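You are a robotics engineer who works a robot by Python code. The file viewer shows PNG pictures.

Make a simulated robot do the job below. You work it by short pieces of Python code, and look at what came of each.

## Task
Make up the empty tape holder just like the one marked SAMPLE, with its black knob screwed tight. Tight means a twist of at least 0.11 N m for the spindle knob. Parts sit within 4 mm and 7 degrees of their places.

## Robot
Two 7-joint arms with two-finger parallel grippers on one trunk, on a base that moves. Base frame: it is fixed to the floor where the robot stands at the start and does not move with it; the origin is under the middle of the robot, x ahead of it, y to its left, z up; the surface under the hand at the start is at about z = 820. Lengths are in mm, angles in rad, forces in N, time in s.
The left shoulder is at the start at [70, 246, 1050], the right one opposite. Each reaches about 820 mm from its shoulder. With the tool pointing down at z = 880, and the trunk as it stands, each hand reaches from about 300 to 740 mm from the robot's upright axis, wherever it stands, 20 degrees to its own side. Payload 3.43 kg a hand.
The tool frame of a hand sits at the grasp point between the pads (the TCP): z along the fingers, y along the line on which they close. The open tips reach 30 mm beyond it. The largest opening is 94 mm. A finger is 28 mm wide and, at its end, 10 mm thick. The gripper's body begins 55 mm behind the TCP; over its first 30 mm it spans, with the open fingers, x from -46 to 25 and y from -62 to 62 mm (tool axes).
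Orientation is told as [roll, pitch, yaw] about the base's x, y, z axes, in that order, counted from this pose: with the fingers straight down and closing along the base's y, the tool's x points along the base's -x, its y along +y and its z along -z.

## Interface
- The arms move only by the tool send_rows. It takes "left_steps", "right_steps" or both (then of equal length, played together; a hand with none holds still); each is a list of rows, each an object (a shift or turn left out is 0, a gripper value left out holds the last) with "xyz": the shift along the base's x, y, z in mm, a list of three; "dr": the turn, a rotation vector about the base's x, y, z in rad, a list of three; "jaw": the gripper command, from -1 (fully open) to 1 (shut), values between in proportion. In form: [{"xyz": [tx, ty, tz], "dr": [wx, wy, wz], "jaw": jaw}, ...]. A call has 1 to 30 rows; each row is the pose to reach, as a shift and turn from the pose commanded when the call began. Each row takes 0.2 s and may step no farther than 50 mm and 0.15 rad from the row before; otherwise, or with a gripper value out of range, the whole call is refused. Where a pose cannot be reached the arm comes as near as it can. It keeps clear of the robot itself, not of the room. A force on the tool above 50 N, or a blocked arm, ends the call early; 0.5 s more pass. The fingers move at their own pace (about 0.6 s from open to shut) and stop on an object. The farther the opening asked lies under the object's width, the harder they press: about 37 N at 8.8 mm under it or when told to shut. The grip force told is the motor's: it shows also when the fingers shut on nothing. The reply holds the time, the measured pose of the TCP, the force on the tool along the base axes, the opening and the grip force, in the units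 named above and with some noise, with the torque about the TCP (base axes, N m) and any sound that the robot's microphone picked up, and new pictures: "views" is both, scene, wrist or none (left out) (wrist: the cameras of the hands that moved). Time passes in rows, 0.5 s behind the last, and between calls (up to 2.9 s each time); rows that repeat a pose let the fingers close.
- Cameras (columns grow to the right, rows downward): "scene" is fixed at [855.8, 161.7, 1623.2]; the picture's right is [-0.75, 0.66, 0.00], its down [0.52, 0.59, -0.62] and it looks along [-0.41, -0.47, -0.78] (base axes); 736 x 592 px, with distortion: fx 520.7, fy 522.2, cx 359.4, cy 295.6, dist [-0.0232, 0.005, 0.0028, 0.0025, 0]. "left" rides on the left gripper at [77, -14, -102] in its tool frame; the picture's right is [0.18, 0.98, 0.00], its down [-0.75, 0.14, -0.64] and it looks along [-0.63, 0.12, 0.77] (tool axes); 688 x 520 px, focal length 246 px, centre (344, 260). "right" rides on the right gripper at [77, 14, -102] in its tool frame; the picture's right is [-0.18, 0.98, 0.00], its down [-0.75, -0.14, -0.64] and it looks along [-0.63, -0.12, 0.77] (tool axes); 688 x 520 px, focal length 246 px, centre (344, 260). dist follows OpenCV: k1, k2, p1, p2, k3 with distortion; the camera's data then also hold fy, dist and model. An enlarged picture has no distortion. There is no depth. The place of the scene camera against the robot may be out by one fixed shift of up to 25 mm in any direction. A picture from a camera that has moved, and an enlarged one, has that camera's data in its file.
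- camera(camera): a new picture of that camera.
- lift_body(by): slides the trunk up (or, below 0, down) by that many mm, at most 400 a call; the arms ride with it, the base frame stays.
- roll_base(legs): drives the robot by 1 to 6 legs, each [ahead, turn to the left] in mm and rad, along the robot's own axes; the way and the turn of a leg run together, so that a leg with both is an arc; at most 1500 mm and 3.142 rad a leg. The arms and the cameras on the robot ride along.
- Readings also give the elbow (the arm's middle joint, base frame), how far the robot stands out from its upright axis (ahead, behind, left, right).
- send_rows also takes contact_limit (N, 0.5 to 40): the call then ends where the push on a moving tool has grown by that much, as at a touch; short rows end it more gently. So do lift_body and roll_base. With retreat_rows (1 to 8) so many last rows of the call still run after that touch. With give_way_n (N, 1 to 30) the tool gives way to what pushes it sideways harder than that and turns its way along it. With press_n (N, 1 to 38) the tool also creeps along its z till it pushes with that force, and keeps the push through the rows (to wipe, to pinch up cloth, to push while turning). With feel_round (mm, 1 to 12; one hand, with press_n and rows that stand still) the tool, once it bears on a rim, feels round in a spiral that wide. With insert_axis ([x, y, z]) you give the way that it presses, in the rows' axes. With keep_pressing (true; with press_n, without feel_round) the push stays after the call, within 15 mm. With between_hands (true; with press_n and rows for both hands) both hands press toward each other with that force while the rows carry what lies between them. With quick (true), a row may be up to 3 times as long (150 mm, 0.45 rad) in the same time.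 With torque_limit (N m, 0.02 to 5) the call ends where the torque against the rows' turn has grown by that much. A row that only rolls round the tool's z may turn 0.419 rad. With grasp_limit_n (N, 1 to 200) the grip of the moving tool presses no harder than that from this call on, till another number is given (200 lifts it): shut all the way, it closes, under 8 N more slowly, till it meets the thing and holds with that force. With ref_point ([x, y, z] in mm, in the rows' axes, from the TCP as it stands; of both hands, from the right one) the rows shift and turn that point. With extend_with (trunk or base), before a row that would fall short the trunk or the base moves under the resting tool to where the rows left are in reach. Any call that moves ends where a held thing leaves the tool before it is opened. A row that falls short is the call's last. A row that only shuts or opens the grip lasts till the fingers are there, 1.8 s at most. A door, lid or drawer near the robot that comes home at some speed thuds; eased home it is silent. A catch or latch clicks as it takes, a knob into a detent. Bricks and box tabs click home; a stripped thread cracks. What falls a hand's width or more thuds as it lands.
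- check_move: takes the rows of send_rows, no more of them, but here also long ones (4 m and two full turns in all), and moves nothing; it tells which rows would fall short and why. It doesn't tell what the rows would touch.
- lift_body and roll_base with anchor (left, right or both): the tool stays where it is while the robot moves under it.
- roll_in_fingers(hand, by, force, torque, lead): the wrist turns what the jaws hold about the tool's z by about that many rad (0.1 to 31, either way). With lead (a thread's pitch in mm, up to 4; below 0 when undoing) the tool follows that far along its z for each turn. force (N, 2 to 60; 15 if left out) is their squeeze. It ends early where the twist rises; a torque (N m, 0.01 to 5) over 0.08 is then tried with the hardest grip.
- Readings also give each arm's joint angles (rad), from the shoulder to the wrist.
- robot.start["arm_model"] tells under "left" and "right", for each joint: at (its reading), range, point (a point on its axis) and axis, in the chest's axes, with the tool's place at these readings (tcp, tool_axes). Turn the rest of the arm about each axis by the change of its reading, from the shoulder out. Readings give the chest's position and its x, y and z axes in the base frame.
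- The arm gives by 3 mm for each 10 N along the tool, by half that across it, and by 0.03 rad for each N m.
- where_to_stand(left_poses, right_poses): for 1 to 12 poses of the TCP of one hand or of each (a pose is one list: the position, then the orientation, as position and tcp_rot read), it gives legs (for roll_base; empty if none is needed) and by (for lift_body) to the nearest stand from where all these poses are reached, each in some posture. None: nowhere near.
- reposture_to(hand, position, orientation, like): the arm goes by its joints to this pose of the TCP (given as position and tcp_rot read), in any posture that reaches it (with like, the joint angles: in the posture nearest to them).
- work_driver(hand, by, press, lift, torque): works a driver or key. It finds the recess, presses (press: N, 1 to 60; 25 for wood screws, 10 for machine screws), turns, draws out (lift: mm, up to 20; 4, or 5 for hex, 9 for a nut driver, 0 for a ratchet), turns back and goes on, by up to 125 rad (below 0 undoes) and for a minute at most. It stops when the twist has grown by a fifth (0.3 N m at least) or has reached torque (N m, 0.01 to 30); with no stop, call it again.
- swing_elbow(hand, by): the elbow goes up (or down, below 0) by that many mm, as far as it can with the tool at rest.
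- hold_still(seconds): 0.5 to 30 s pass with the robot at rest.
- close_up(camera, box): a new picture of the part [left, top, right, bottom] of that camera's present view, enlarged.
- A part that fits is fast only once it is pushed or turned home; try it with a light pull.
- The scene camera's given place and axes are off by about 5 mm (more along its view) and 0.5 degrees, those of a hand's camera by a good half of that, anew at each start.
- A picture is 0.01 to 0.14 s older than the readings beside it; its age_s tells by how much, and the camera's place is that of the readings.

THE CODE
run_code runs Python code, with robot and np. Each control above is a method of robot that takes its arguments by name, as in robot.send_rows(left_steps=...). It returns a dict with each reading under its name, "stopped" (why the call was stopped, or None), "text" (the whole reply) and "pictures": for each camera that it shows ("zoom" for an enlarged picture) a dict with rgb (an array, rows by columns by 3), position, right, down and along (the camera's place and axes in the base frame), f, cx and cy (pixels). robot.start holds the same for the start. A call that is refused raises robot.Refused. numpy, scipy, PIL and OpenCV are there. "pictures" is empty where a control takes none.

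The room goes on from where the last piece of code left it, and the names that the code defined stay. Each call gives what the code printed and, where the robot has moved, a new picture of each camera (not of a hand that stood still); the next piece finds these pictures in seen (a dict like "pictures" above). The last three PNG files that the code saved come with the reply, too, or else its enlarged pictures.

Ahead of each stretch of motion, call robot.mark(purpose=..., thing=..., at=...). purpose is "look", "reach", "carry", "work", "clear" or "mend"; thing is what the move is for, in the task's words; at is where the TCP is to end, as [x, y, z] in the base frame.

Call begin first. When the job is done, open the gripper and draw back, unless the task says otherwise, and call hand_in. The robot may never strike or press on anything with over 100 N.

Request:
begin()

```text
The code runs in /workdir/runs/start0.
clock: 0.0
left_position: [559.3, 20.5, 1095.1]
left_tcp_rot: [-0.001, 0.0, -0.001]
left_wrist_force: [0.0, 0.1, 0.6]
left_ft_torque: [-0.02, 0.03, 0.0]
left_finger_gap: 93.9
left_grasp_force: 0.0
left_joint angles: [2.433, -0.113, 0.654, 0.909, 0.291, -1.929, 1.203]
left_elbow: [273.6, 194.7, 1251.9]
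right_position: [304.7, -657.0, 1114.5]
right_tcp_rot: [-0.002, 0.001, -0.001]
right_wrist_force: [0.4, -0.5, -0.2]
right_ft_torque: [0.02, 0.02, -0.01]
right_finger_gap: 94.1
right_grasp_force: 0.1
right_joint angles: [2.754, 0.244, -1.21, 1.278, 0.848, -1.813, -0.656]
right_elbow: [183.2, -342.9, 1301.4]
trunk travel left (down, up): [-630.0, 210.0]
robot x, y, heading: [0.2, 2.0, 0.002]
stands out: [616.0, 272.0, 309.0, 719.0]
chest position: [0.0, 0.7, 1050.4]
chest axes: [[1.0, 0.0, -0.0001], [0.0, 1.0, 0.0002], [0.0001, -0.0002, 1.0]]
at 0 s; pictures: scene, right, left
```

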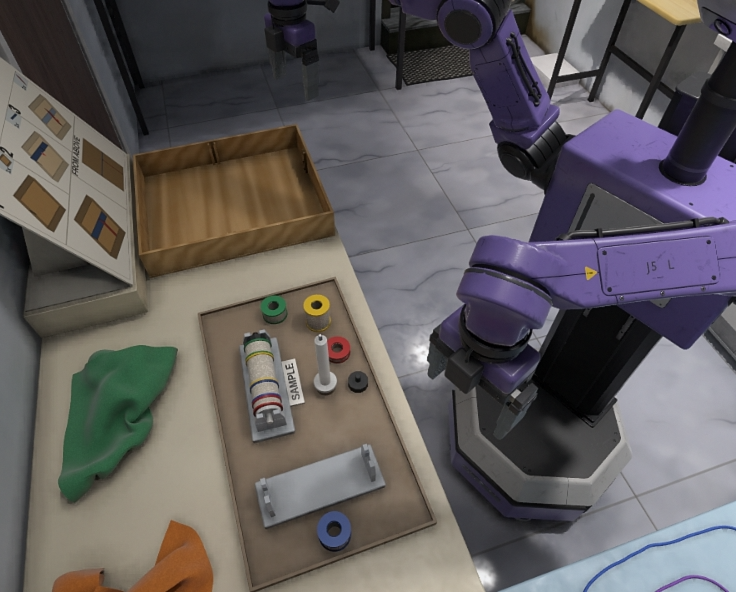

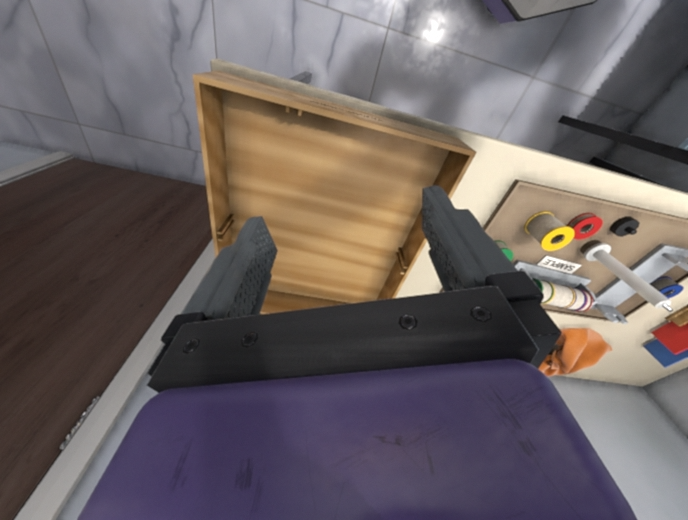

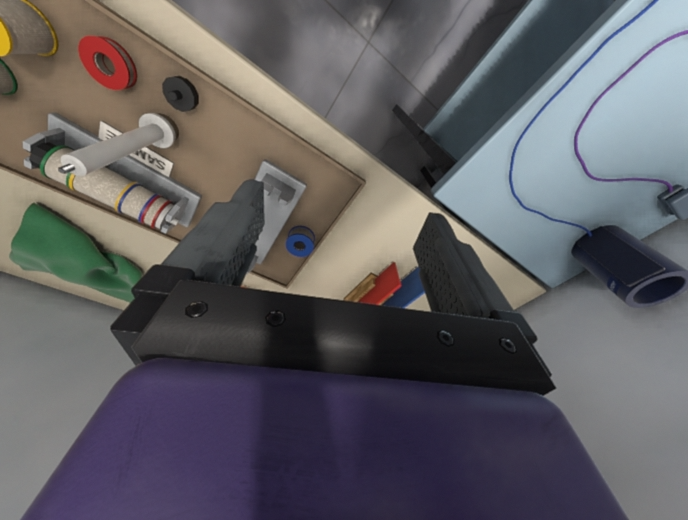

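```python
from PIL import Image
import cv2
print(robot.start.keys())
for k,v in robot.start['pictures'].items():
    print(k,{a:(b if a!='rgb' else b.shape) for a,b in v.items()})
def zoom(cam,box,name):
    r=robot.close_up(camera=cam,box=box)
    p=r['pictures']['zoom']
    Image.fromarray(p['rgb']).save(name)
    return p
z1=zoom('scene',[220,280,400,450],'z1.png')
z2=zoom('scene',[240,420,400,570],'z2.png')
z3=zoom('left',[0,0,240,240],'z3.png')
print({a:(b if a!='rgb' else b.shape) for a,b in z1.items()})
print(robot.start['arm_model'])
```

```text
dict_keys(['stopped', 'text', 'clock', 'left_position', 'left_tcp_rot', 'left_wrist_force', 'left_ft_torque', 'left_finger_gap', 'left_grasp_force', 'left_joint angles', 'left_elbow', 'right_position', 'right_tcp_rot', 'right_wrist_force', 'right_ft_torque', 'right_finger_gap', 'right_grasp_force', 'right_joint angles', 'right_elbow', 'trunk travel left (down, up)', 'robot x, y, heading', 'stands out', 'chest position', 'chest axes', 'pictures', 'arm_model'])
scene {'position': array([ 855.8,  161.7, 1623.2]), 'right': array([-0.7518,  0.6593,  0.    ]), 'down': array([ 0.5168,  0.5893, -0.621 ]), 'along': array([-0.4094, -0.4669, -0.7838]), 'f': 520.7, 'cx': 359.4, 'cy': 295.6, 'fy': 522.2, 'dist': array([-0.0232,  0.005 ,  0.0028,  0.0025,  0.    ]), 'model': 'radial', 'age_s': 0.046, 'rgb': (592, 736, 3)}
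right {'position': array([ 226.5, -642.6, 1216.6]), 'right': array([ 0.1838,  0.983 , -0.0017]), 'down': array([ 0.754 , -0.1399,  0.6417]), 'along': array([ 0.6306, -0.1192, -0.7668]), 'f': 246.5, 'cx': 344.0, 'cy': 260.0, 'age_s': 0.054, 'rgb': (520, 688, 3)}
left {'position': array([ 481.9,    6.4, 1195.2]), 'right': array([-0.1831,  0.9831,  0.0013]), 'down': array([0.7534, 0.1395, 0.6426]), 'along': array([ 0.6315,  0.1187, -0.7662]), 'f': 246.5, 'cx': 344.0, 'cy': 260.0, 'age_s': 0.045, 'rgb': (520, 688, 3)}
{'position': array([ 855.8,  161.7, 1623.2]), 'right': array([-0.7518,  0.6593,  0.    ]), 'down': array([ 0.5168,  0.5893, -0.621 ]), 'along': array([-0.4094, -0.4669, -0.7838]), 'f': 1804.3, 'cx': 540.2, 'cy': 54.2, 'age_s': 0.046, 'rgb': (589, 736, 3)}
{'left': {'at': [2.43229, -0.11345, 0.65363, 0.91001, 0.29095, -1.92929, 1.20323], 'range': [[-1.15192, 2.96706], [-0.40143, 2.56563], [-2.56563, 2.56563], [0.03491, 2.51327], [-2.86234, 2.86234], [-2.86234, 2.86234], [-3.00197, 3.00197]], 'point': [[69.9, 177.3, 0.0], [69.9, 246.5, 0.0], [126.1, 236.7, 65.5], [273.7, 195.8, 201.5], [368.3, 145.7, 230.9], [558.8, 21.4, 234.0], [558.8, 21.4, 179.0]], 'axis': [[0.0, -1.0, 0.0002], [-0.759, 0.0001, 0.6511], [-0.647, 0.1131, -0.7541], [0.52, 0.7887, -0.3279], [-0.8373, 0.5465, -0.0135], [-0.8083, -0.311, 0.4999], [-0.0005, 0.0003, 1.0]], 'slides': [False, False, False, False, False, False, False], 'tcp': [558.9, 21.3, 44.0], 'tool_axes': [[-1.0, 0.0001, -0.0005], [0.0001, 1.0, -0.0003], [0.0005, -0.0003, -1.0]]}, 'right': {'at': [2.75361, 0.24452, -1.20882, 1.27671, 0.84753, -1.81375, -0.65642], 'range': [[-1.15192, 2.96706], [-0.40143, 2.56563], [-2.56563, 2.56563], [0.03491, 2.51327], [-2.86234, 2.86234], [-2.86234, 2.86234], [-3.00197, 3.00197]], 'point': [[69.9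, -176.8, 0.1], [69.9, -246.1, 0.1], [101.7, -267.1, 78.2], [183.3, -343.0, 250.0], [227.8, -442.5, 271.2], [304.7, -656.0, 255.6], [304.8, -656.1, 200.6]], 'axis': [[0.0, -1.0, 0.0002], [0.9257, -0.0001, -0.3782], [0.3669, -0.2419, 0.8982], [0.8982, 0.3435, -0.2743], [0.3382, -0.9386, -0.0683], [-0.528, -0.6868, -0.4996], [0.0006, -0.0014, -1.0]], 'slides': [False, False, False, False, False, False, False], 'tcp': [304.8, -656.3, 65.6], 'tool_axes': [[-1.0, -0.0003, -0.0006], [-0.0003, 1.0, -0.0014], [0.0006, -0.0014, -1.0]]}}
at 0 s; pictures: z1.png, z2.png, z3.png
```

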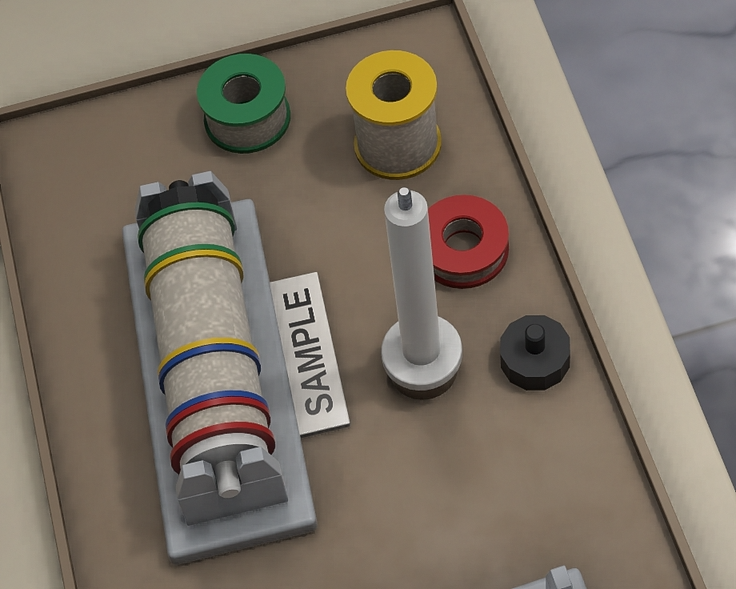

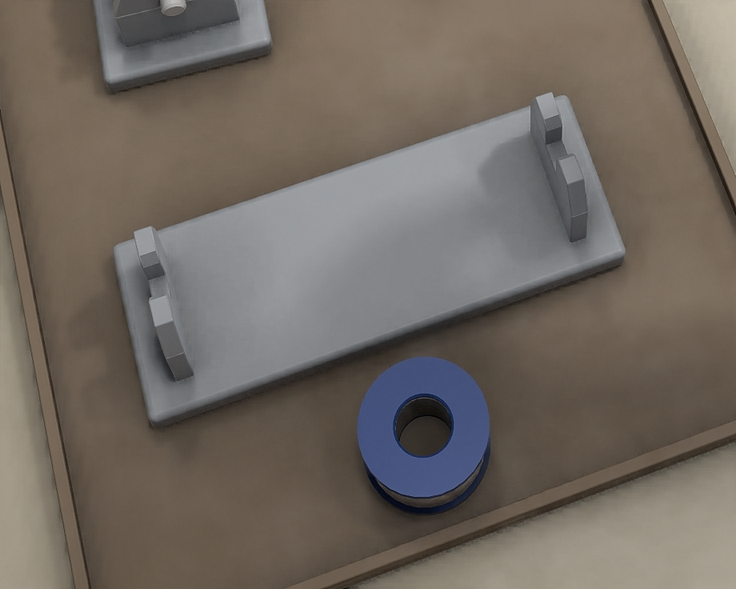

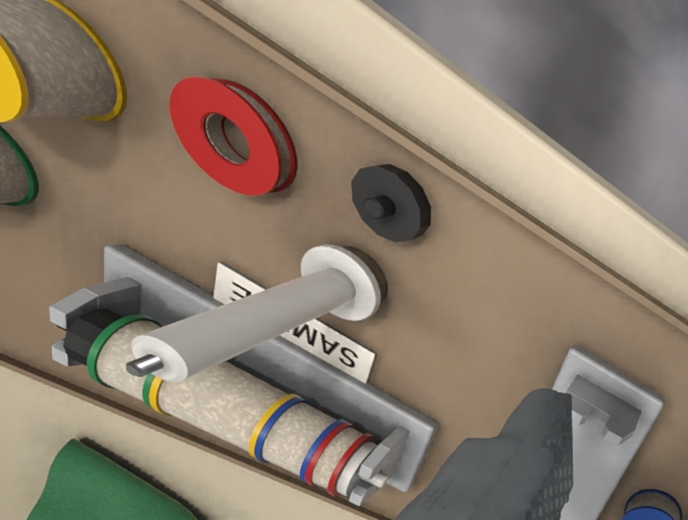

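```python
z1=zoom('scene',[290,325,390,405],'z1.png')
z2=zoom('scene',[215,320,315,450],'z2.png')
z3=zoom('right',[500,190,688,340],'z3.png')
```

```text
at 0 s; pictures: z1.png, z2.png, z3.png
```

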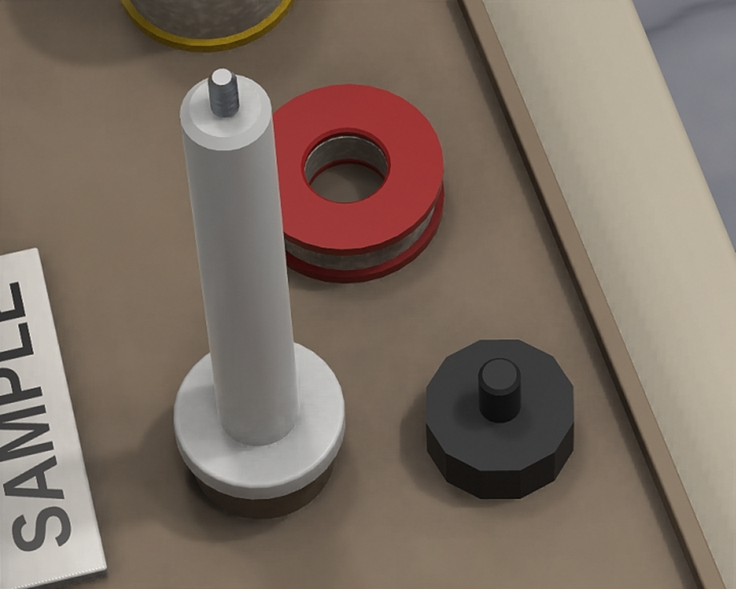

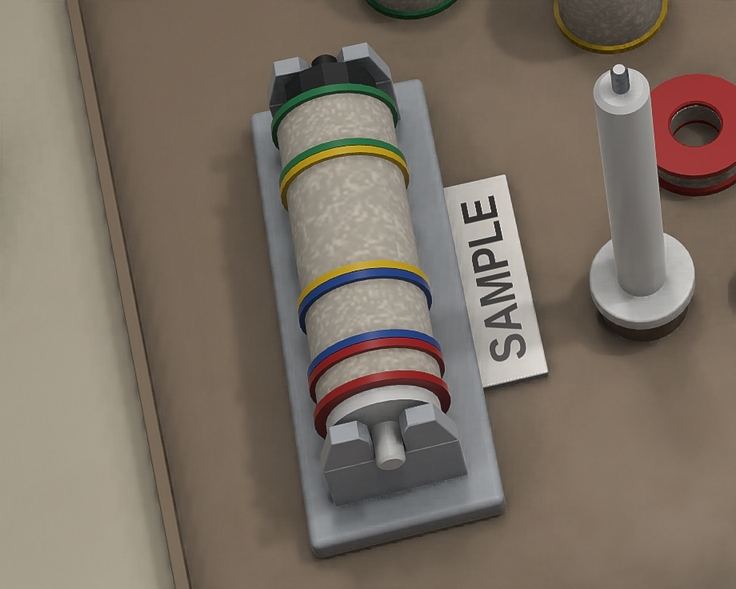

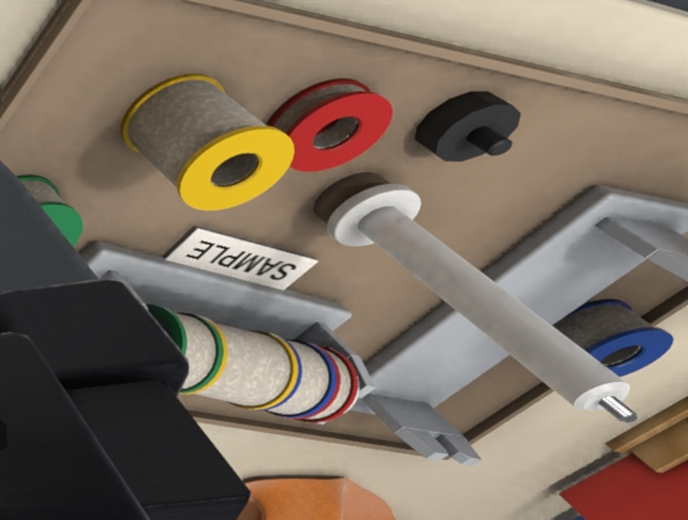

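```python
z4=zoom('left',[120,60,230,160],'z4.png')
z5=zoom('left',[10,105,130,205],'z5.png')
z6=zoom('left',[220,150,340,270],'z6.png')
```

```text
at 0 s; pictures: z4.png, z5.png, z6.png
```

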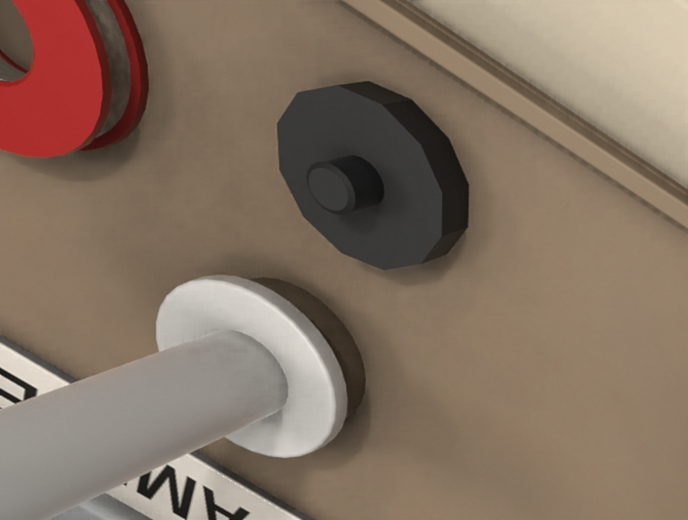

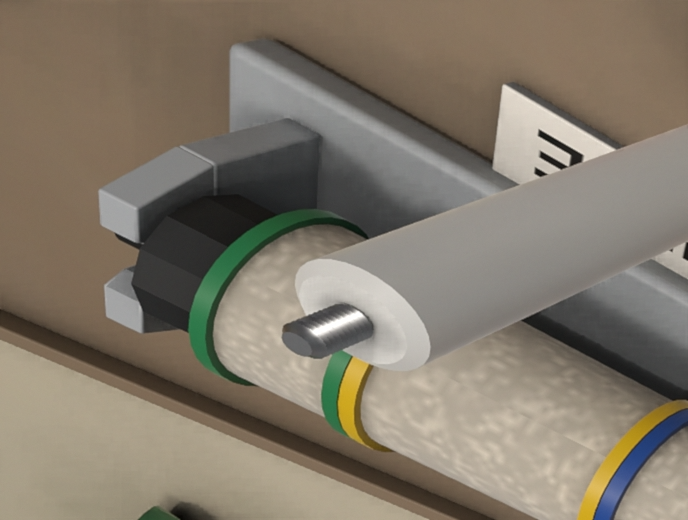

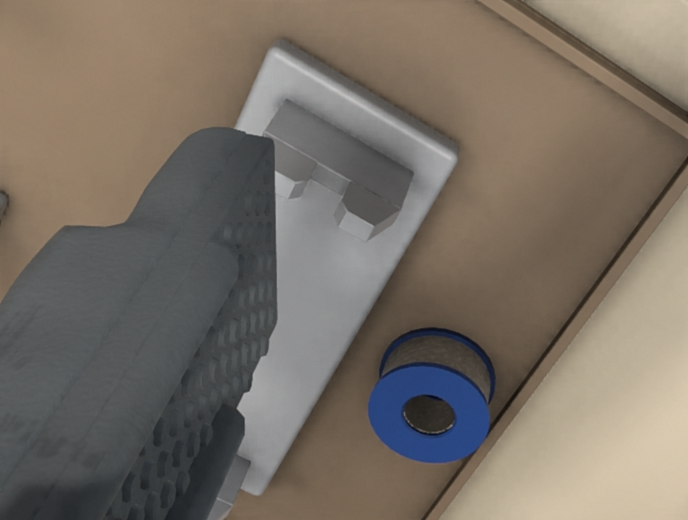

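```python
def ray(p,u,v):
    fy=p.get('fy',p['f'])
    x=(u-p['cx'])/p['f']; y=(v-p['cy'])/fy
    if 'dist' in p:
        q=cv2.undistortPoints(np.array([[[u,v]]],float),np.array([[p['f'],0,p['cx']],[0,fy,p['cy']],[0,0,1]]),np.array(p['dist']))
        x,y=q[0,0]
    d=x*np.array(p['right'])+y*np.array(p['down'])+np.array(p['along'])
    return np.array(p['position'],float),d/np.linalg.norm(d)
def proj(p,X):
    X=np.atleast_2d(X)-p['position']
    z=X@p['along']; x=X@p['right']/z; y=X@p['down']/z
    fy=p.get('fy',p['f'])
    if 'dist' in p:
        k1,k2,p1,p2,k3=p['dist']; r2=x*x+y*y; f=1+k1*r2+k2*r2*r2
        x,y=x*f+2*p1*x*y+p2*(r2+2*x*x), y*f+p1*(r2+2*y*y)+2*p2*x*y
    return np.stack([p['cx']+p['f']*x,p['cy']+fy*y],-1)
def atz(p,u,v,z):
    o,d=ray(p,u,v); return o+d*(z-o[2])/d[2]
def tri(obs):
    A=np.zeros((3,3));b=np.zeros(3);R=[]
    for p,u,v in obs:
        o,d=ray(p,u,v);M=np.eye(3)-np.outer(d,d);A+=M;b+=M@o;R.append((M,o))
    X=np.linalg.solve(A,b)
    return X.round(1),[round(float(np.linalg.norm(M@(X-o))),1) for M,o in R]
np.set_printoptions(suppress=True,precision=2,linewidth=150)
for nm,ob in dict(stud=[(z1,222,76),(z5,299,339),(z3,628,414)],knobpin=[(z1,499,375),(z4,328,186),(z3,501,147)]).items():
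    print(nm,tri(ob),tri(ob[:2]),tri(ob[1:]),tri(ob[::2]))
S={}
S['sp']=z1;S['sample']=z2;S['Rall']=z3;S['Lknob']=z4;S['Lstud']=z5;S['Lhold']=z6
S['gy']=zoom('scene',[250,280,350,360],'a.png')
S['hold']=zoom('scene',[245,430,395,550],'b.png')
S['Lry']=zoom('left',[0,0,150,113],'c.png')
```

```text
stud (array([ 606.9, -213.5,  977.9]), [8.4, 8.2, 1.0]) (array([ 606.6, -214.8,  975.7]), [8.2, 8.2]) (array([ 602.5, -219. ,  981.9]), [0.1, 0.1]) (array([ 612. , -206.9,  975.3]), [0.8, 0.8])
knobpin (array([ 561.1, -179.8,  845.4]), [7.4, 7.7, 1.7]) (array([ 560. , -184.6,  835.4]), [7.0, 7.0]) (array([ 557. , -184.5,  850.8]), [1.0, 1.0]) (array([ 565.3, -174.2,  842.8]), [0.3, 0.3])
at 0 s; pictures: a.png, b.png, c.png
```

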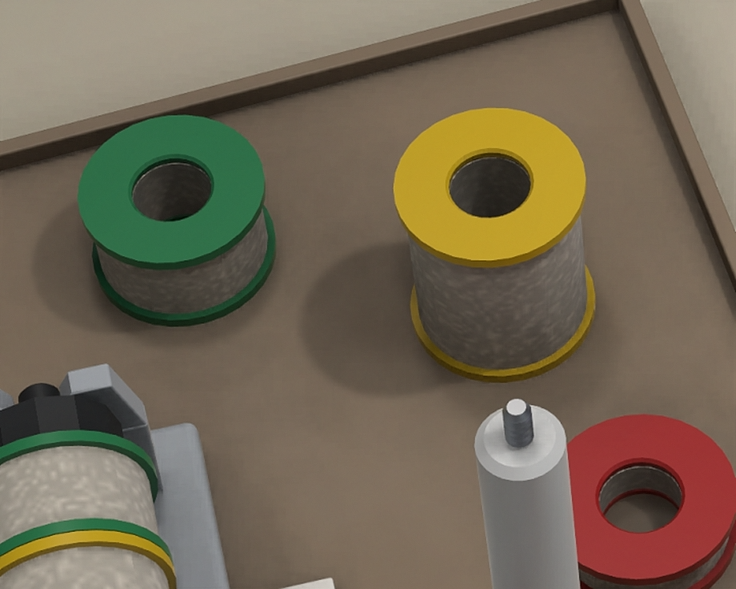

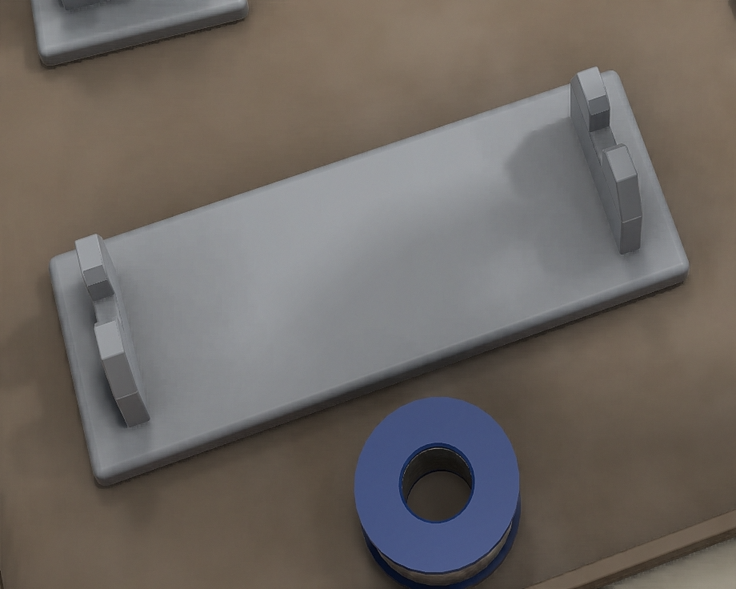

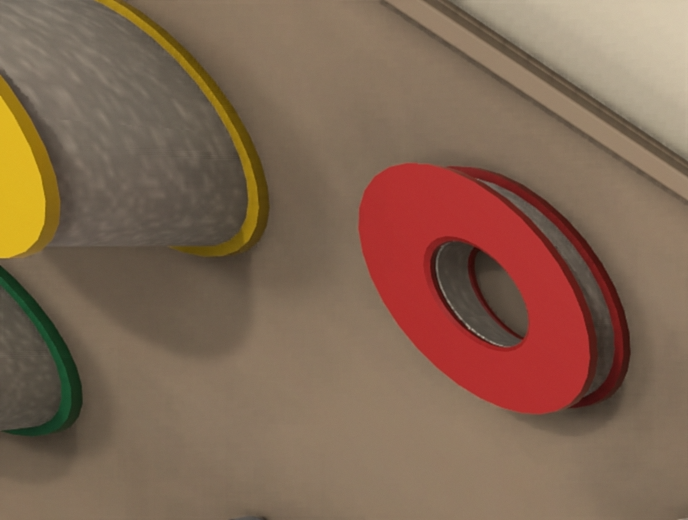

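```python
from scipy.optimize import least_squares
from scipy.spatial.transform import Rotation as Rot
P0=robot.start['pictures']
pts=dict(
 stud=[('s',S['sp'],222,76),('l',S['Lstud'],299,339),('r',S['Rall'],628,414)],
 knobpin=[('s',S['sp'],499,375),('l',S['Lknob'],328,186),('r',S['Rall'],501,147)],
 red=[('s',S['sp'],346,165.5),('l',S['Lry'],477,293),('r',S['Rall'],337,132)],
 yel=[('s',S['gy'],490,183),('r',S['Rall'],236,169)],
 blue=[('s',S['hold'],437,483),('l',S['Lhold'],429,414),('r',S['Rall'],624,356)],
 h1=[('s',S['hold'],615,72),('l',S['Lhold'],279,45),('r',S['Rall'],600,191)],
 h2=[('s',S['hold'],686,265),('l',S['Lhold'],456,155)],
 lab1=[('s',S['sample'],505,175),('l',S['Lstud'],507,84),('r',S['Rall'],195,229)],
 lab2=[('s',S['sample'],548,373),('r',S['Rall'],318,261)],
)
def adj(p,t,w):
    q=dict(p);R=Rot.from_rotvec(w).as_matrix()
    q['position']=np.array(p['position'])+t
    for k in('right','down','along'): q[k]=R@np.array(p[k])
    return q
names=list(pts)
X0=np.array([tri([o[1:] for o in pts[n]])[0] for n in names])
def res(x):
    c={'s':x[0:6],'l':x[6:12],'r':x[12:18]};X=x[18:].reshape(-1,3);r=[]
    for n,Xi in zip(names,X):
        for k,p,u,v in pts[n]:
            r+=list((proj(adj(p,c[k][:3],c[k][3:]),Xi)[0]-[u,v])/2.0)
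    r+=list(x[0:3]/14)+list(x[3:6]/0.006)+list(x[6:9]/2)+list(x[9:12]/0.004)+list(x[12:15]/2)+list(x[15:18]/0.004)
    return np.array(r)
sol=least_squares(res,np.r_[np.zeros(18),X0.ravel()],x_scale=np.r_[[1,1,1,.001,.001,.001]*3,np.ones(X0.size)])
print(sol.cost);print((sol.x[:18].reshape(3,6)*[1,1,1,1000,1000,1000]))
for n,X in zip(names,sol.x[18:].reshape(-1,3)):print(n,X)
cs=sol.x[:6].copy();cl=sol.x[6:12].copy();cr=sol.x[12:18].copy()
def sc(p):return adj(p,cs[:3],cs[3:])
```

```text
8.999590502744239
[[-4.05 -7.15 13.8  -1.62 -0.41 -6.48]
 [ 0.49 -0.16 -1.19 -1.09 -1.39  3.71]
 [-0.41  0.31  0.9   3.76  1.25  0.71]]
stud [ 602.82 -216.52  983.48]
knobpin [ 557.26 -182.56  852.66]
red [ 542.15 -256.48  840.78]
yel [ 525.24 -333.12  877.81]
blue [746.36 -20.52 853.3 ]
h1 [619.05 -83.74 831.86]
h2 [644.79 -21.81 835.62]
lab1 [ 610.07 -295.37  827.42]
lab2 [ 650.65 -214.84  828.54]
at 0 s; pictures: none, as the robot has not moved
```

```python
from scipy.ndimage import map_coordinates, gaussian_filter
def circ(c,r,th,ax=None):
    if ax is None: e1,e2=np.array([1,0,0.]),np.array([0,1,0.])
    else:
        ax=np.array(ax,float);ax/=np.linalg.norm(ax)
        e1=np.cross([0,1,0.],ax) if abs(ax[2])>.7 else np.cross([0,0,1.],ax);e1/=np.linalg.norm(e1);e2=np.cross(ax,e1)
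    return np.array(c)+r*(np.outer(np.cos(th),e1)+np.outer(np.sin(th),e2))
TH=np.linspace(0,2*np.pi,73)
def overlay(p,curves,name,s=1.5,col=(0,255,255)):
    im=cv2.resize(p['rgb'],None,fx=s,fy=s,interpolation=cv2.INTER_CUBIC).copy()
    for C in curves:
        uv=(proj(p,C)+.5)*s-.5
        if len(uv)==1: cv2.circle(im,tuple(int(a) for a in uv[0]),3,col,1)
        else: cv2.polylines(im,[np.round(uv*16).astype(np.int32)],False,col,1,cv2.LINE_AA,4)
    Image.fromarray(im).save(name)
def region(p,seed,tol=22,blur=1.0):
    im=cv2.GaussianBlur(p['rgb'],(0,0),blur).astype(float)
    c=im[seed[1]-2:seed[1]+3,seed[0]-2:seed[0]+3].mean((0,1))
    m=(np.linalg.norm(im-c,axis=2)<tol).astype(np.uint8)
    n,l=cv2.connectedComponents(m,connectivity=4);m=(l==l[seed[1],seed[0]]).astype(np.uint8)
    cs_,h=cv2.findContours(m,cv2.RETR_CCOMP,cv2.CHAIN_APPROX_NONE)
    return sorted([c[:,0].astype(float) for c in cs_],key=len,reverse=True)
def fitc(p,uv,z):
    Q=np.array([atz(p,u,v,z) for u,v in uv])[:,:2]
    s=least_squares(lambda x:np.linalg.norm(Q-x[:2],axis=1)-x[2],np.r_[Q.mean(0),15],loss='soft_l1',f_scale=0.2)
    return s.x,round(float(np.std(s.fun)),2)
for nm,p,seed,z in [('green',S['gy'],(110,190),854),('yel',S['gy'],(420,185),879),('red',S['sp'],(415,165),841),('blue',S['hold'],(380,480),854)]:
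    cc=region(p,seed)
    print(nm,[fitc(sc(p),c,z) for c in cc[:2]])
for nm,p,seed,z in [('red',S['Lry'],(400,220),841),('blue',S['Lhold'],(385,410),854)]:
    cc=region(p,seed)
    print('L',nm,[fitc(adj(p,cl[:3],cl[3:]),c,z) for c in cc[:2]])
p=sc(S['sp'])
print('spindle top', fitc(p,[(181,113),(272,108),(228,150),(195,140),(258,139),(190,85),(258,80)],971))
print('flange', fitc(p,[(174,412),(345,410),(260,487),(200,467),(318,466),(195,362),(320,357)],846))
print('knob', fitc(p,[(483,340),(520,340),(553,356),(573,386),(574,423),(555,455),(521,472),(481,472),(446,454),(426,423),(428,387),(449,357)],840))
print('pin',fitc(p,[(478,378),(520,378),(499,357)],851))
print('stud',atz(p,222,76,983.5))
p=sc(S['hold'])
for z in (865,870,875):
    print(z,[atz(p,u,v,z) for u,v in [(577,71),(597,67),(606,95),(586,100),(606,151),(626,146),(637,175),(617,181)]])
pl=adj(S['Lhold'],cl[:3],cl[3:])
print(tri([(p,637,175),(pl,376,226)]),tri([(p,617,181),(pl,366,241)]),tri([(p,606,151),(pl,338,226)]),tri([(p,626,146),(pl,347,211)]))
```

```text
green [(array([ 577.5 , -402.07,   23.69]), 0.1), (array([ 577.36, -401.94,   11.05]), 0.13)]
yel [(array([ 525.89, -332.6 ,   23.61]), 0.09), (array([ 525.84, -332.56,   11.23]), 0.12)]
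red [(array([ 542.04, -256.31,   23.39]), 2.01), (array([ 542.44, -256.59,   11.24]), 0.08)]
blue [(array([746.8 , -20.37,  23.7 ]), 0.08), (array([746.75, -20.47,  11.27]), 0.08)]
L red [(array([ 542.35, -256.41,   23.62]), 0.09), (array([ 542.2 , -256.24,   10.97]), 0.19)]
L blue [(array([746.44, -21.36,  23.41]), 0.16), (array([746.23, -21.49,  11.01]), 0.17)]
spindle top (array([ 602.77, -216.25,    9.76]), 0.23)
flange (array([ 603.16, -215.42,   19.99]), 0.21)
knob (array([ 557.98, -181.44,   18.08]), 0.14)
pin (array([ 557.09, -183.  ,    4.95]), 0.0)
stud [ 602.87 -216.46  983.5 ]
865 [array([636.38, -82.6 , 865.  ]), array([630.77, -79.37, 865.  ]), array([634.81, -70.68, 865.  ]), array([640.59, -73.66, 865.  ]), array([646.88, -57.38, 865.  ]), array([641.18, -54.43, 865.  ]), array([644.82, -45.44, 865.  ]), array([650.69, -48.15, 865.  ])]
870 [array([637.78, -81.06, 870.  ]), array([632.2 , -77.86, 870.  ]), array([636.21, -69.23, 870.  ]), array([641.96, -72.18, 870.  ]), array([648.21, -56.01, 870.  ]), array([642.55, -53.07, 870.  ]), array([646.16, -44.15, 870.  ]), array([651.99, -46.84, 870.  ])]
875 [array([639.17, -79.53, 875.  ]), array([633.63, -76.34, 875.  ]), array([637.62, -67.77, 875.  ]), array([643.33, -70.7 , 875.  ]), array([649.54, -54.63, 875.  ]), array([643.91, -51.72, 875.  ]), array([647.5 , -42.85, 875.  ]), array([653.29, -45.53, 875.  ])]
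(array([650.3, -40.4, 885.3]), [0.2, 0.2]) (array([656. , -43.1, 885.4]), [0.3, 0.3]) (array([652.4, -52. , 885.6]), [0.3, 0.3]) (array([646.7, -49.3, 885.3]), [0.4, 0.4])
at 0 s; pictures: none, as the robot has not moved
```

```python
S['hA']=zoom('scene',[340,435,400,495],'a.png')
S['hB']=zoom('scene',[240,470,300,530],'b.png')
S['Lsm']=zoom('left',[115,160,215,240],'c.png')
```

```text
at 0 s; pictures: a.png, b.png, c.png
```

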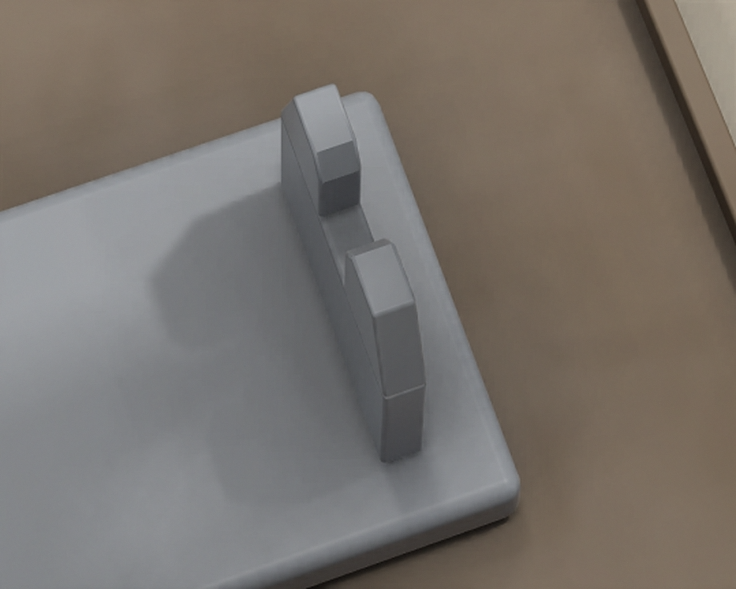

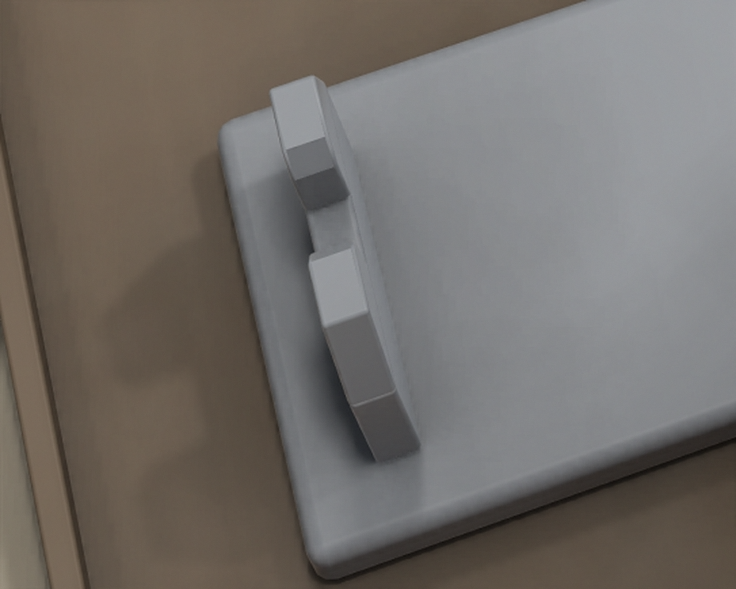

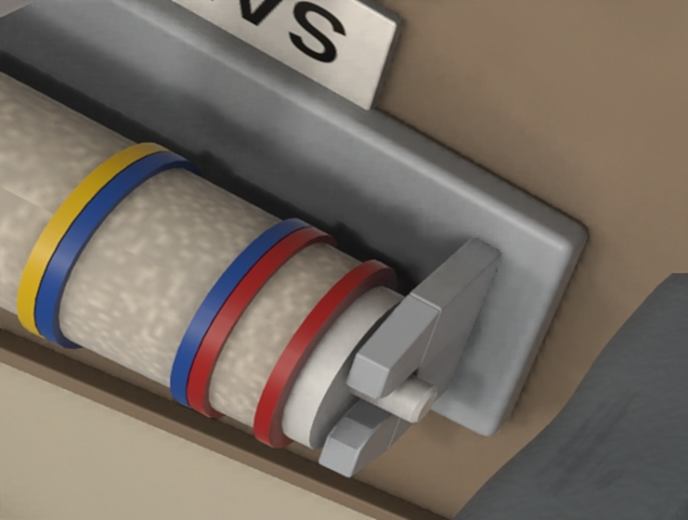

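```python
pA=sc(S['hA']);pB=sc(S['hB'])
zt=885.4
A=np.array([atz(pA,u,v,zt) for u,v in [(295,96),(334,84),(354,141),(315,153),(352,256),(392,243),(413,303),(373,317)]])
B=np.array([atz(pB,u,v,zt) for u,v in [(271,90),(314,76),(327,137),(285,150),(310,262),(353,249),(368,312),(325,327)]])
print(A,B,sep='\n')
a=A.mean(0);b=B.mean(0);u=(b-a)/np.linalg.norm(b-a);w=np.cross([0,0,1],u)
print(a,b,np.linalg.norm(b-a),np.degrees(np.arctan2(u[1],u[0])))
hc=(a+b)/2
def loc(X):return np.stack([(X-hc)@u,(X-hc)@w,X[...,2]],-1)
print(loc(A),loc(B),sep='\n')
def onplane(p,uu,vv,n,d):
    o,dd=ray(p,uu,vv);return o+dd*(d-n@o)/(n@dd)
# slot features assume w=-5.5 plane
for uv in [(321,181),(360,171),(320,216),(359,204)]: print(loc(onplane(pA,*uv,w,w@hc-5.5)))
print(tri([(pA,359,204),(pl,318,163)]),tri([(pA,424,384),(pl,403,208)]),tri([(pA,421,449),(pl,413,173)]))
# sample
p=sc(S['sample'])
A2=np.array([atz(p,u_,v,zt) for u_,v in [(273,61),(301,57),(303,71),(275,75),(342,47),(366,43),(370,56),(345,61)]])
B2=np.array([atz(p,u_,v,zt) for u_,v in [(329,427),(357,421),(359,438),(331,444),(405,409),(432,404),(436,420),(408,426)]])
a2=A2.mean(0);b2=B2.mean(0);u2=(a2-b2)/np.linalg.norm(b2-a2);print(a2,b2,np.linalg.norm(b2-a2),np.degrees(np.arctan2(u2[1],u2[0])))
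w2=np.cross([0,0,1],u2);c2=(a2+b2)/2
X=onplane(p,391,460,w2,w2@c2);print('stub end',X,(X-c2)@u2)
pm=adj(S['Lsm'],cl[:3],cl[3:]);X=tri([(p,391,460),(pm,425,405)]);print(X,(X[0]-c2)@u2)
```

```text
[[642.3  -75.91 885.4 ]
 [636.56 -73.37 885.4 ]
 [640.35 -64.64 885.4 ]
 [646.04 -67.18 885.4 ]
 [652.57 -51.63 885.4 ]
 [646.74 -49.11 885.4 ]
 [650.58 -40.29 885.4 ]
 [656.46 -42.69 885.4 ]]
[[ 787.64 -135.83  885.4 ]
 [ 781.7  -133.31  885.4 ]
 [ 785.46 -124.67  885.4 ]
 [ 791.16 -127.2   885.4 ]
 [ 797.71 -111.54  885.4 ]
 [ 791.98 -108.92  885.4 ]
 [ 795.54 -100.21  885.4 ]
 [ 801.37 -102.6   885.4 ]]
[646.45 -58.1  885.4 ] [ 791.57 -118.04  885.4 ] 157.00718633499594 -22.440121269986655
[[-75.54 -18.04 885.4 ]
 [-81.82 -17.88 885.4 ]
 [-81.65  -8.37 885.4 ]
 [-75.42  -8.55 885.4 ]
 [-75.32   8.32 885.4 ]
 [-81.67   8.42 885.4 ]
 [-81.49  18.04 885.4 ]
 [-75.14  18.06 885.4 ]]
[[ 81.67 -17.95 885.4 ]
 [ 75.21 -17.89 885.4 ]
 [ 75.38  -8.46 885.4 ]
 [ 81.62  -8.63 885.4 ]
 [ 81.7    8.34 885.4 ]
 [ 75.41   8.58 885.4 ]
 [ 75.37  17.99 885.4 ]
 [ 81.67  18.01 885.4 ]]
[-75.33  -5.5  881.68]
[-81.65  -5.5  880.4 ]
[-75.27  -5.5  867.71]
[-81.67  -5.5  867.19]
(array([641.4, -62.3, 867.1]), [0.2, 0.2]) (array([652.6, -35. , 866. ]), [0.0, 0.0]) (array([652.7, -35.2, 838.4]), [0.5, 0.5])
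[ 648.07 -351.78  885.4 ] [ 719.28 -211.64  885.4 ] 157.19322507524421 -116.93620268803865
stub end [ 722.42 -205.46  870.82] -85.5288842177492
(array([ 722.6, -205. ,  871.5]), [0.1, 0.1]) -86.02272145523627
at 0 s; pictures: none, as the robot has not moved
```

```python
S['gR']=zoom('scene',[235,0,365,110],'a.png')
S['gL']=zoom('scene',[400,280,590,450],'b.png')
S['Lf']=zoom('left',[380,195,560,345],'c.png')
```

```text
at 0 s; pictures: a.png, b.png, c.png
```

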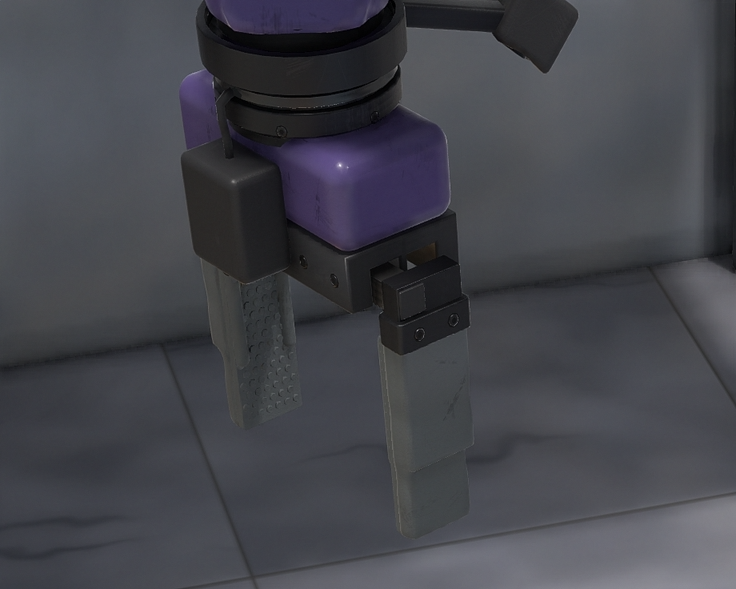

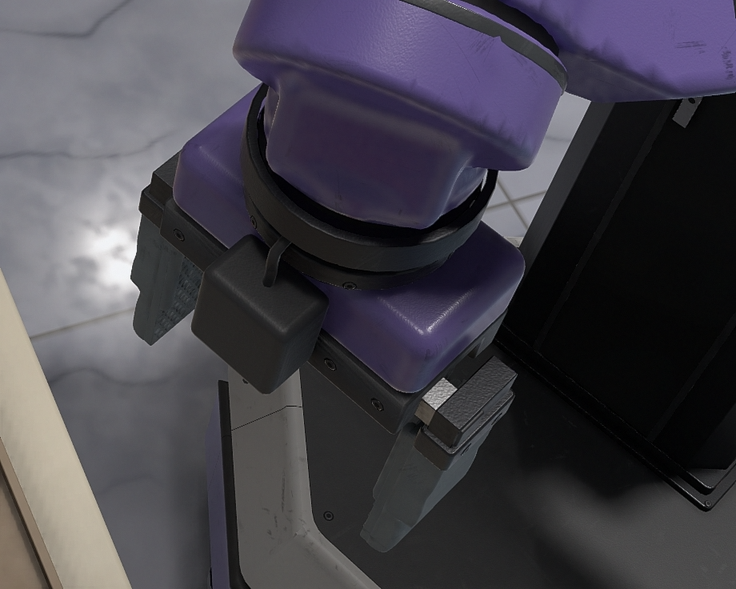

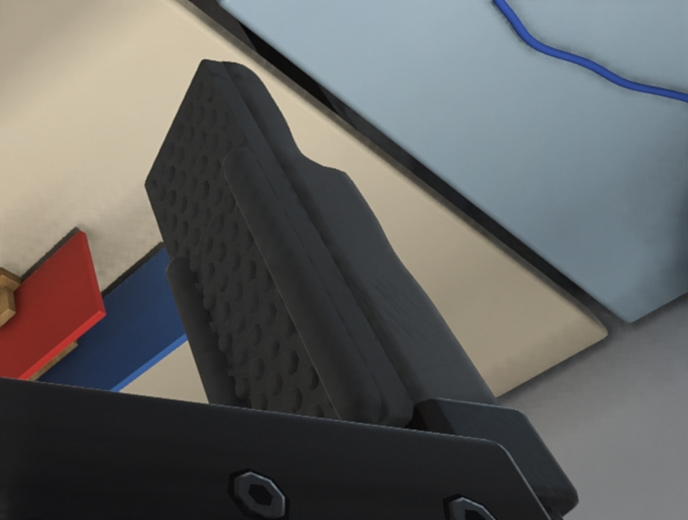

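```python
R0=np.diag([-1.,1,-1])
def Rof(rpy): return Rot.from_euler('xyz',rpy).as_matrix()@R0
def rpyof(R): return Rot.from_matrix(R@R0.T).as_euler('xyz')
st=robot.start
RL=Rof(st['left_tcp_rot']);PL=np.array(st['left_position'])
RR=Rof(st['right_tcp_rot']);PR=np.array(st['right_position'])
for uv in [(203,60),(145,184),(226,152),(168,260),(345,420)]:
    X=onplane(S['Lf'],*uv,RL[:,1],RL[:,1]@PL+47);print(uv,RL.T@(X-PL))
print('cam in tool',RL.T@(S['Lf']['position']-PL))
def tw(P,R,q):return P+np.atleast_2d(q)@R.T
cv=[tw(PR,RR,[77,14,-102]),tw(PR,RR,[[-14,47,-55],[-14,47,30],[14,47,30],[14,47,-55]]),tw(PR,RR,[[-14,-47,-55],[-14,-47,30],[14,-47,30],[14,-47,-55]])]
overlay(sc(S['gR']),cv,'a.png',1.2)
ZT=826
obj=dict(red=(542.3,-256.4,841),yel=(525.9,-332.6,879),green=(577.5,-402.1,854),blue=(746.6,-20.8,854))
cv=[]
for k,(x,y,z) in obj.items(): cv+=[circ([x,y,z],23.6,TH),circ([x,y,ZT],23.6,TH),circ([x,y,ZT+3],10.5,TH)]
cv+=[circ([602.8,-216.3,z],r,TH) for z,r in [(971,9.8),(973,3),(983.5,2.4),(846,20),(840,20),(ZT,17)]]
cv+=[circ([557.4,-182.3,z],r,TH) for z,r in [(838,18),(ZT,18),(838,5),(852,4)]]
overlay(sc(S['sp']),cv,'b.png');overlay(sc(S['gy']),cv,'c.png')
```

```text
(203, 60) [17.71 47.   25.72]
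(145, 184) [-8.74 47.   26.08]
(226, 152) [13.1  47.    5.79]
(168, 260) [-9.81 47.    6.32]
(345, 420) [ 11.13  47.   -42.26]
cam in tool [  77.39  -14.28 -100.09]
at 0 s; pictures: a.png, b.png, c.png
```

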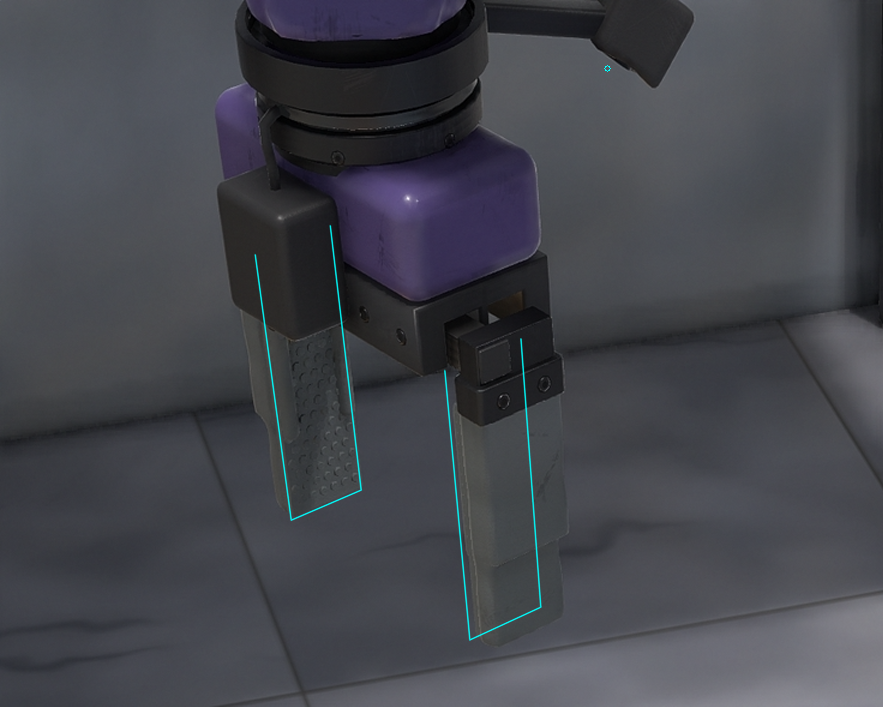

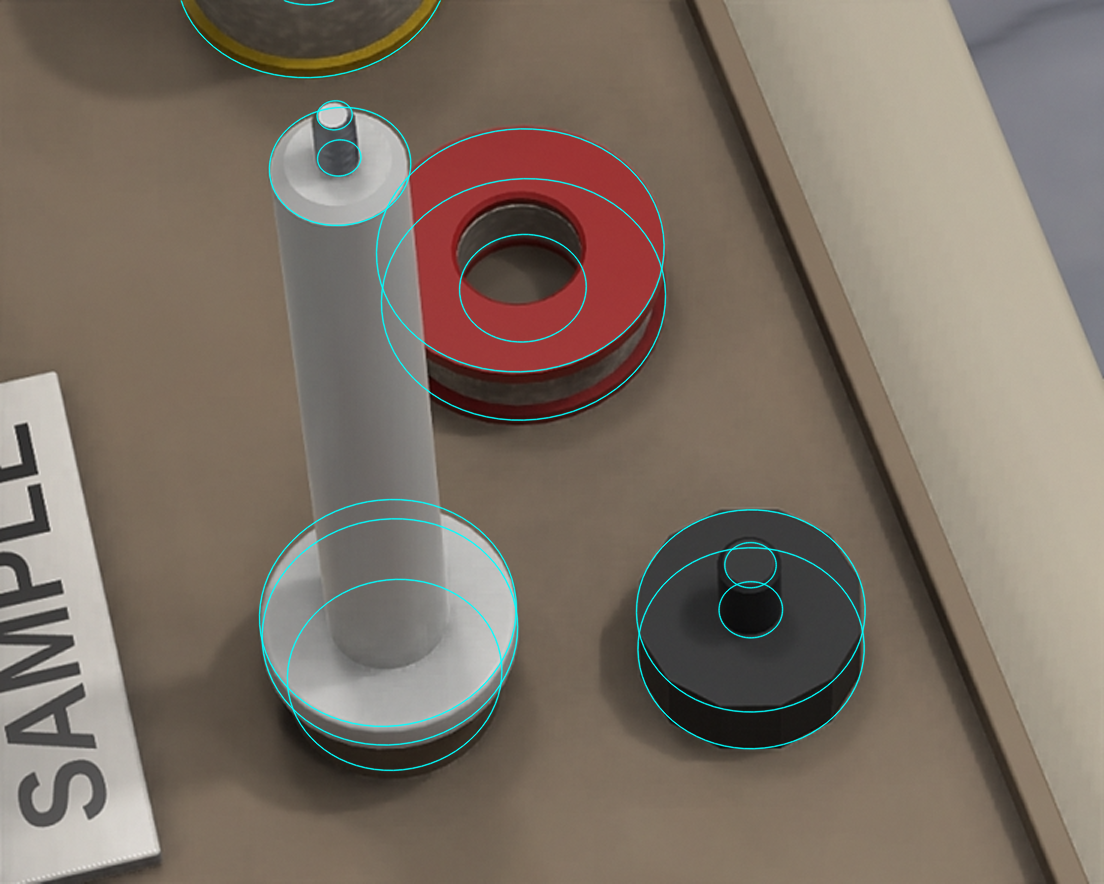

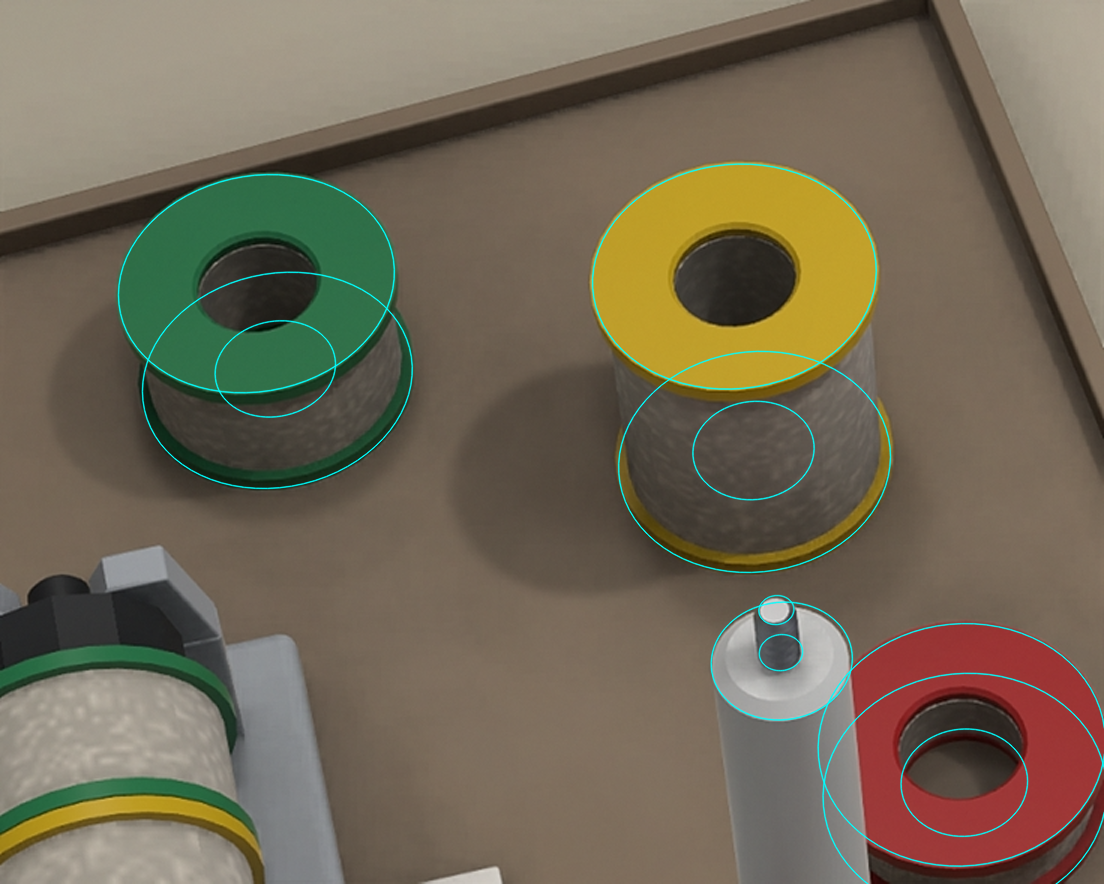

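```python
AM=robot.start['arm_model']
def fk(h,q,chest=np.array([0,0,1050.])):
    m=AM[h];R=np.eye(3);t=np.zeros(3);pts_=[]
    for i in range(7):
        ax=np.array(m['axis'][i]);ax=ax/np.linalg.norm(ax);pt=np.array(m['point'][i])
        pts_.append(R@pt+t+chest)
        Ri=cv2.Rodrigues(ax*(q[i]-m['at'][i]))[0]
        t=t+R@(pt-Ri@pt);R=R@Ri
    return R@np.array(m['tcp'])+t+chest,R@np.array(m['tool_axes']).T,np.array(pts_)
def rv(R):return Rot.from_matrix(R).as_rotvec()
def ik(h,P,R,q0,chest=np.array([0,0,1050.]),wq=0.5):
    rg=np.array(AM[h]['range'])
    def f(q):
        p,r,_=fk(h,q,chest);return np.r_[p-P,300*rv(r@R.T),wq*(q-q0)]
    s=least_squares(f,np.clip(q0,rg[:,0]+.06,rg[:,1]-.06),bounds=(rg[:,0]+.05,rg[:,1]-.05))
    return s.x,np.linalg.norm(s.fun[:6])
def Rlean(psi,th):
    # tool leaning th deg from straight down, pointing to azimuth psi, camera on the upper side
    psi,th=np.radians([psi,th]);f=np.array([np.cos(psi),np.sin(psi),0]);up=np.array([0,0,1.])
    z=f*np.sin(th)-up*np.cos(th);x=f*np.cos(th)+up*np.sin(th)
    return np.stack([x,np.cross(z,x),z],1)
def sim(h,q,way,chest=np.array([0,0,1050.]),n=8):
    q=np.array(q,float)
    for a,b in zip(way[:-1],way[1:]):
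        worst=0
        for s in np.linspace(0,1,n+1)[1:]:
            v=np.array(a)*(1-s)+np.array(b)*s
            q,e=ik(h,v[:3],Rlean(v[3],v[4]),q,chest);worst=max(worst,e)
        print(b,q,round(worst,1),'elbow',fk(h,q,chest)[2][3].round())
    return q
qR=st['right_joint angles'];qL=st['left_joint angles']
print('R ccw');sim('right',qR,[[305,-657,1114,-180,0],[530,-256,920,0,36],[530,-256,860,0,36],[592,-216,1025,10,36]],n=14)
print('R cw');sim('right',qR,[[305,-657,1114,180,0],[530,-256,920,0,36],[530,-256,860,0,36],[592,-216,1025,10,36]],n=14)
print('L ccw');sim('left',qL,[[559,20,1095,-180,0],[735,-15,870,-25,36],[594,-208,1025,-45,36]],n=14)
print('L cw');sim('left',qL,[[559,20,1095,180,0],[735,-15,870,-25,36],[594,-208,1025,-45,36]],n=14)
```

```text
R ccw
[530, -256, 920, 0, 36] [ 2.83  0.04 -0.02  2.16 -0.2  -0.05 -2.95] 0.0 elbow [ 186. -257. 1317.]
[530, -256, 860, 0, 36] [ 2.66 -0.   -0.03  2.15 -0.28  0.15 -2.95] 0.0 elbow [ 231. -246. 1292.]
[592, -216, 1025, 10, 36] [ 2.85  0.18  0.15  1.82 -0.17 -0.51 -2.93] 0.0 elbow [ 181. -294. 1315.]
R cw
[530, -256, 920, 0, 36] [ 2.79 -0.35 -0.18  2.16  1.66 -0.4   1.88] 0.0 elbow [ 191. -151. 1297.]
[530, -256, 860, 0, 36] [ 2.62 -0.35 -0.18  2.15  2.16 -0.4   1.41] 0.0 elbow [ 232. -151. 1273.]
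[592, -216, 1025, 10, 36] [ 2.83 -0.35 -0.21  1.82  1.13 -0.7   2.49] 0.0 elbow [ 181. -152. 1302.]
L ccw
[735, -15, 870, -25, 36] [ 2.   -0.35  0.06  0.84  0.49 -0.58  2.95] 16.8 elbow [ 329.  145. 1135.]
[594, -208, 1025, -45, 36] [ 2.45 -0.35  0.58  1.13  0.33 -0.66  2.95] 53.2 elbow [ 259.  132. 1239.]
L cw
[735, -15, 870, -25, 36] [ 1.51  0.03  1.61  0.73 -1.53 -1.11 -2.51] 20.6 elbow [ 360.  226. 1033.]
[594, -208, 1025, -45, 36] [ 1.76 -0.25  1.74  0.82 -1.31 -1.4  -2.42] 0.0 elbow [ 337.  146. 1106.]
at 0 s; pictures: none, as the robot has not moved
```

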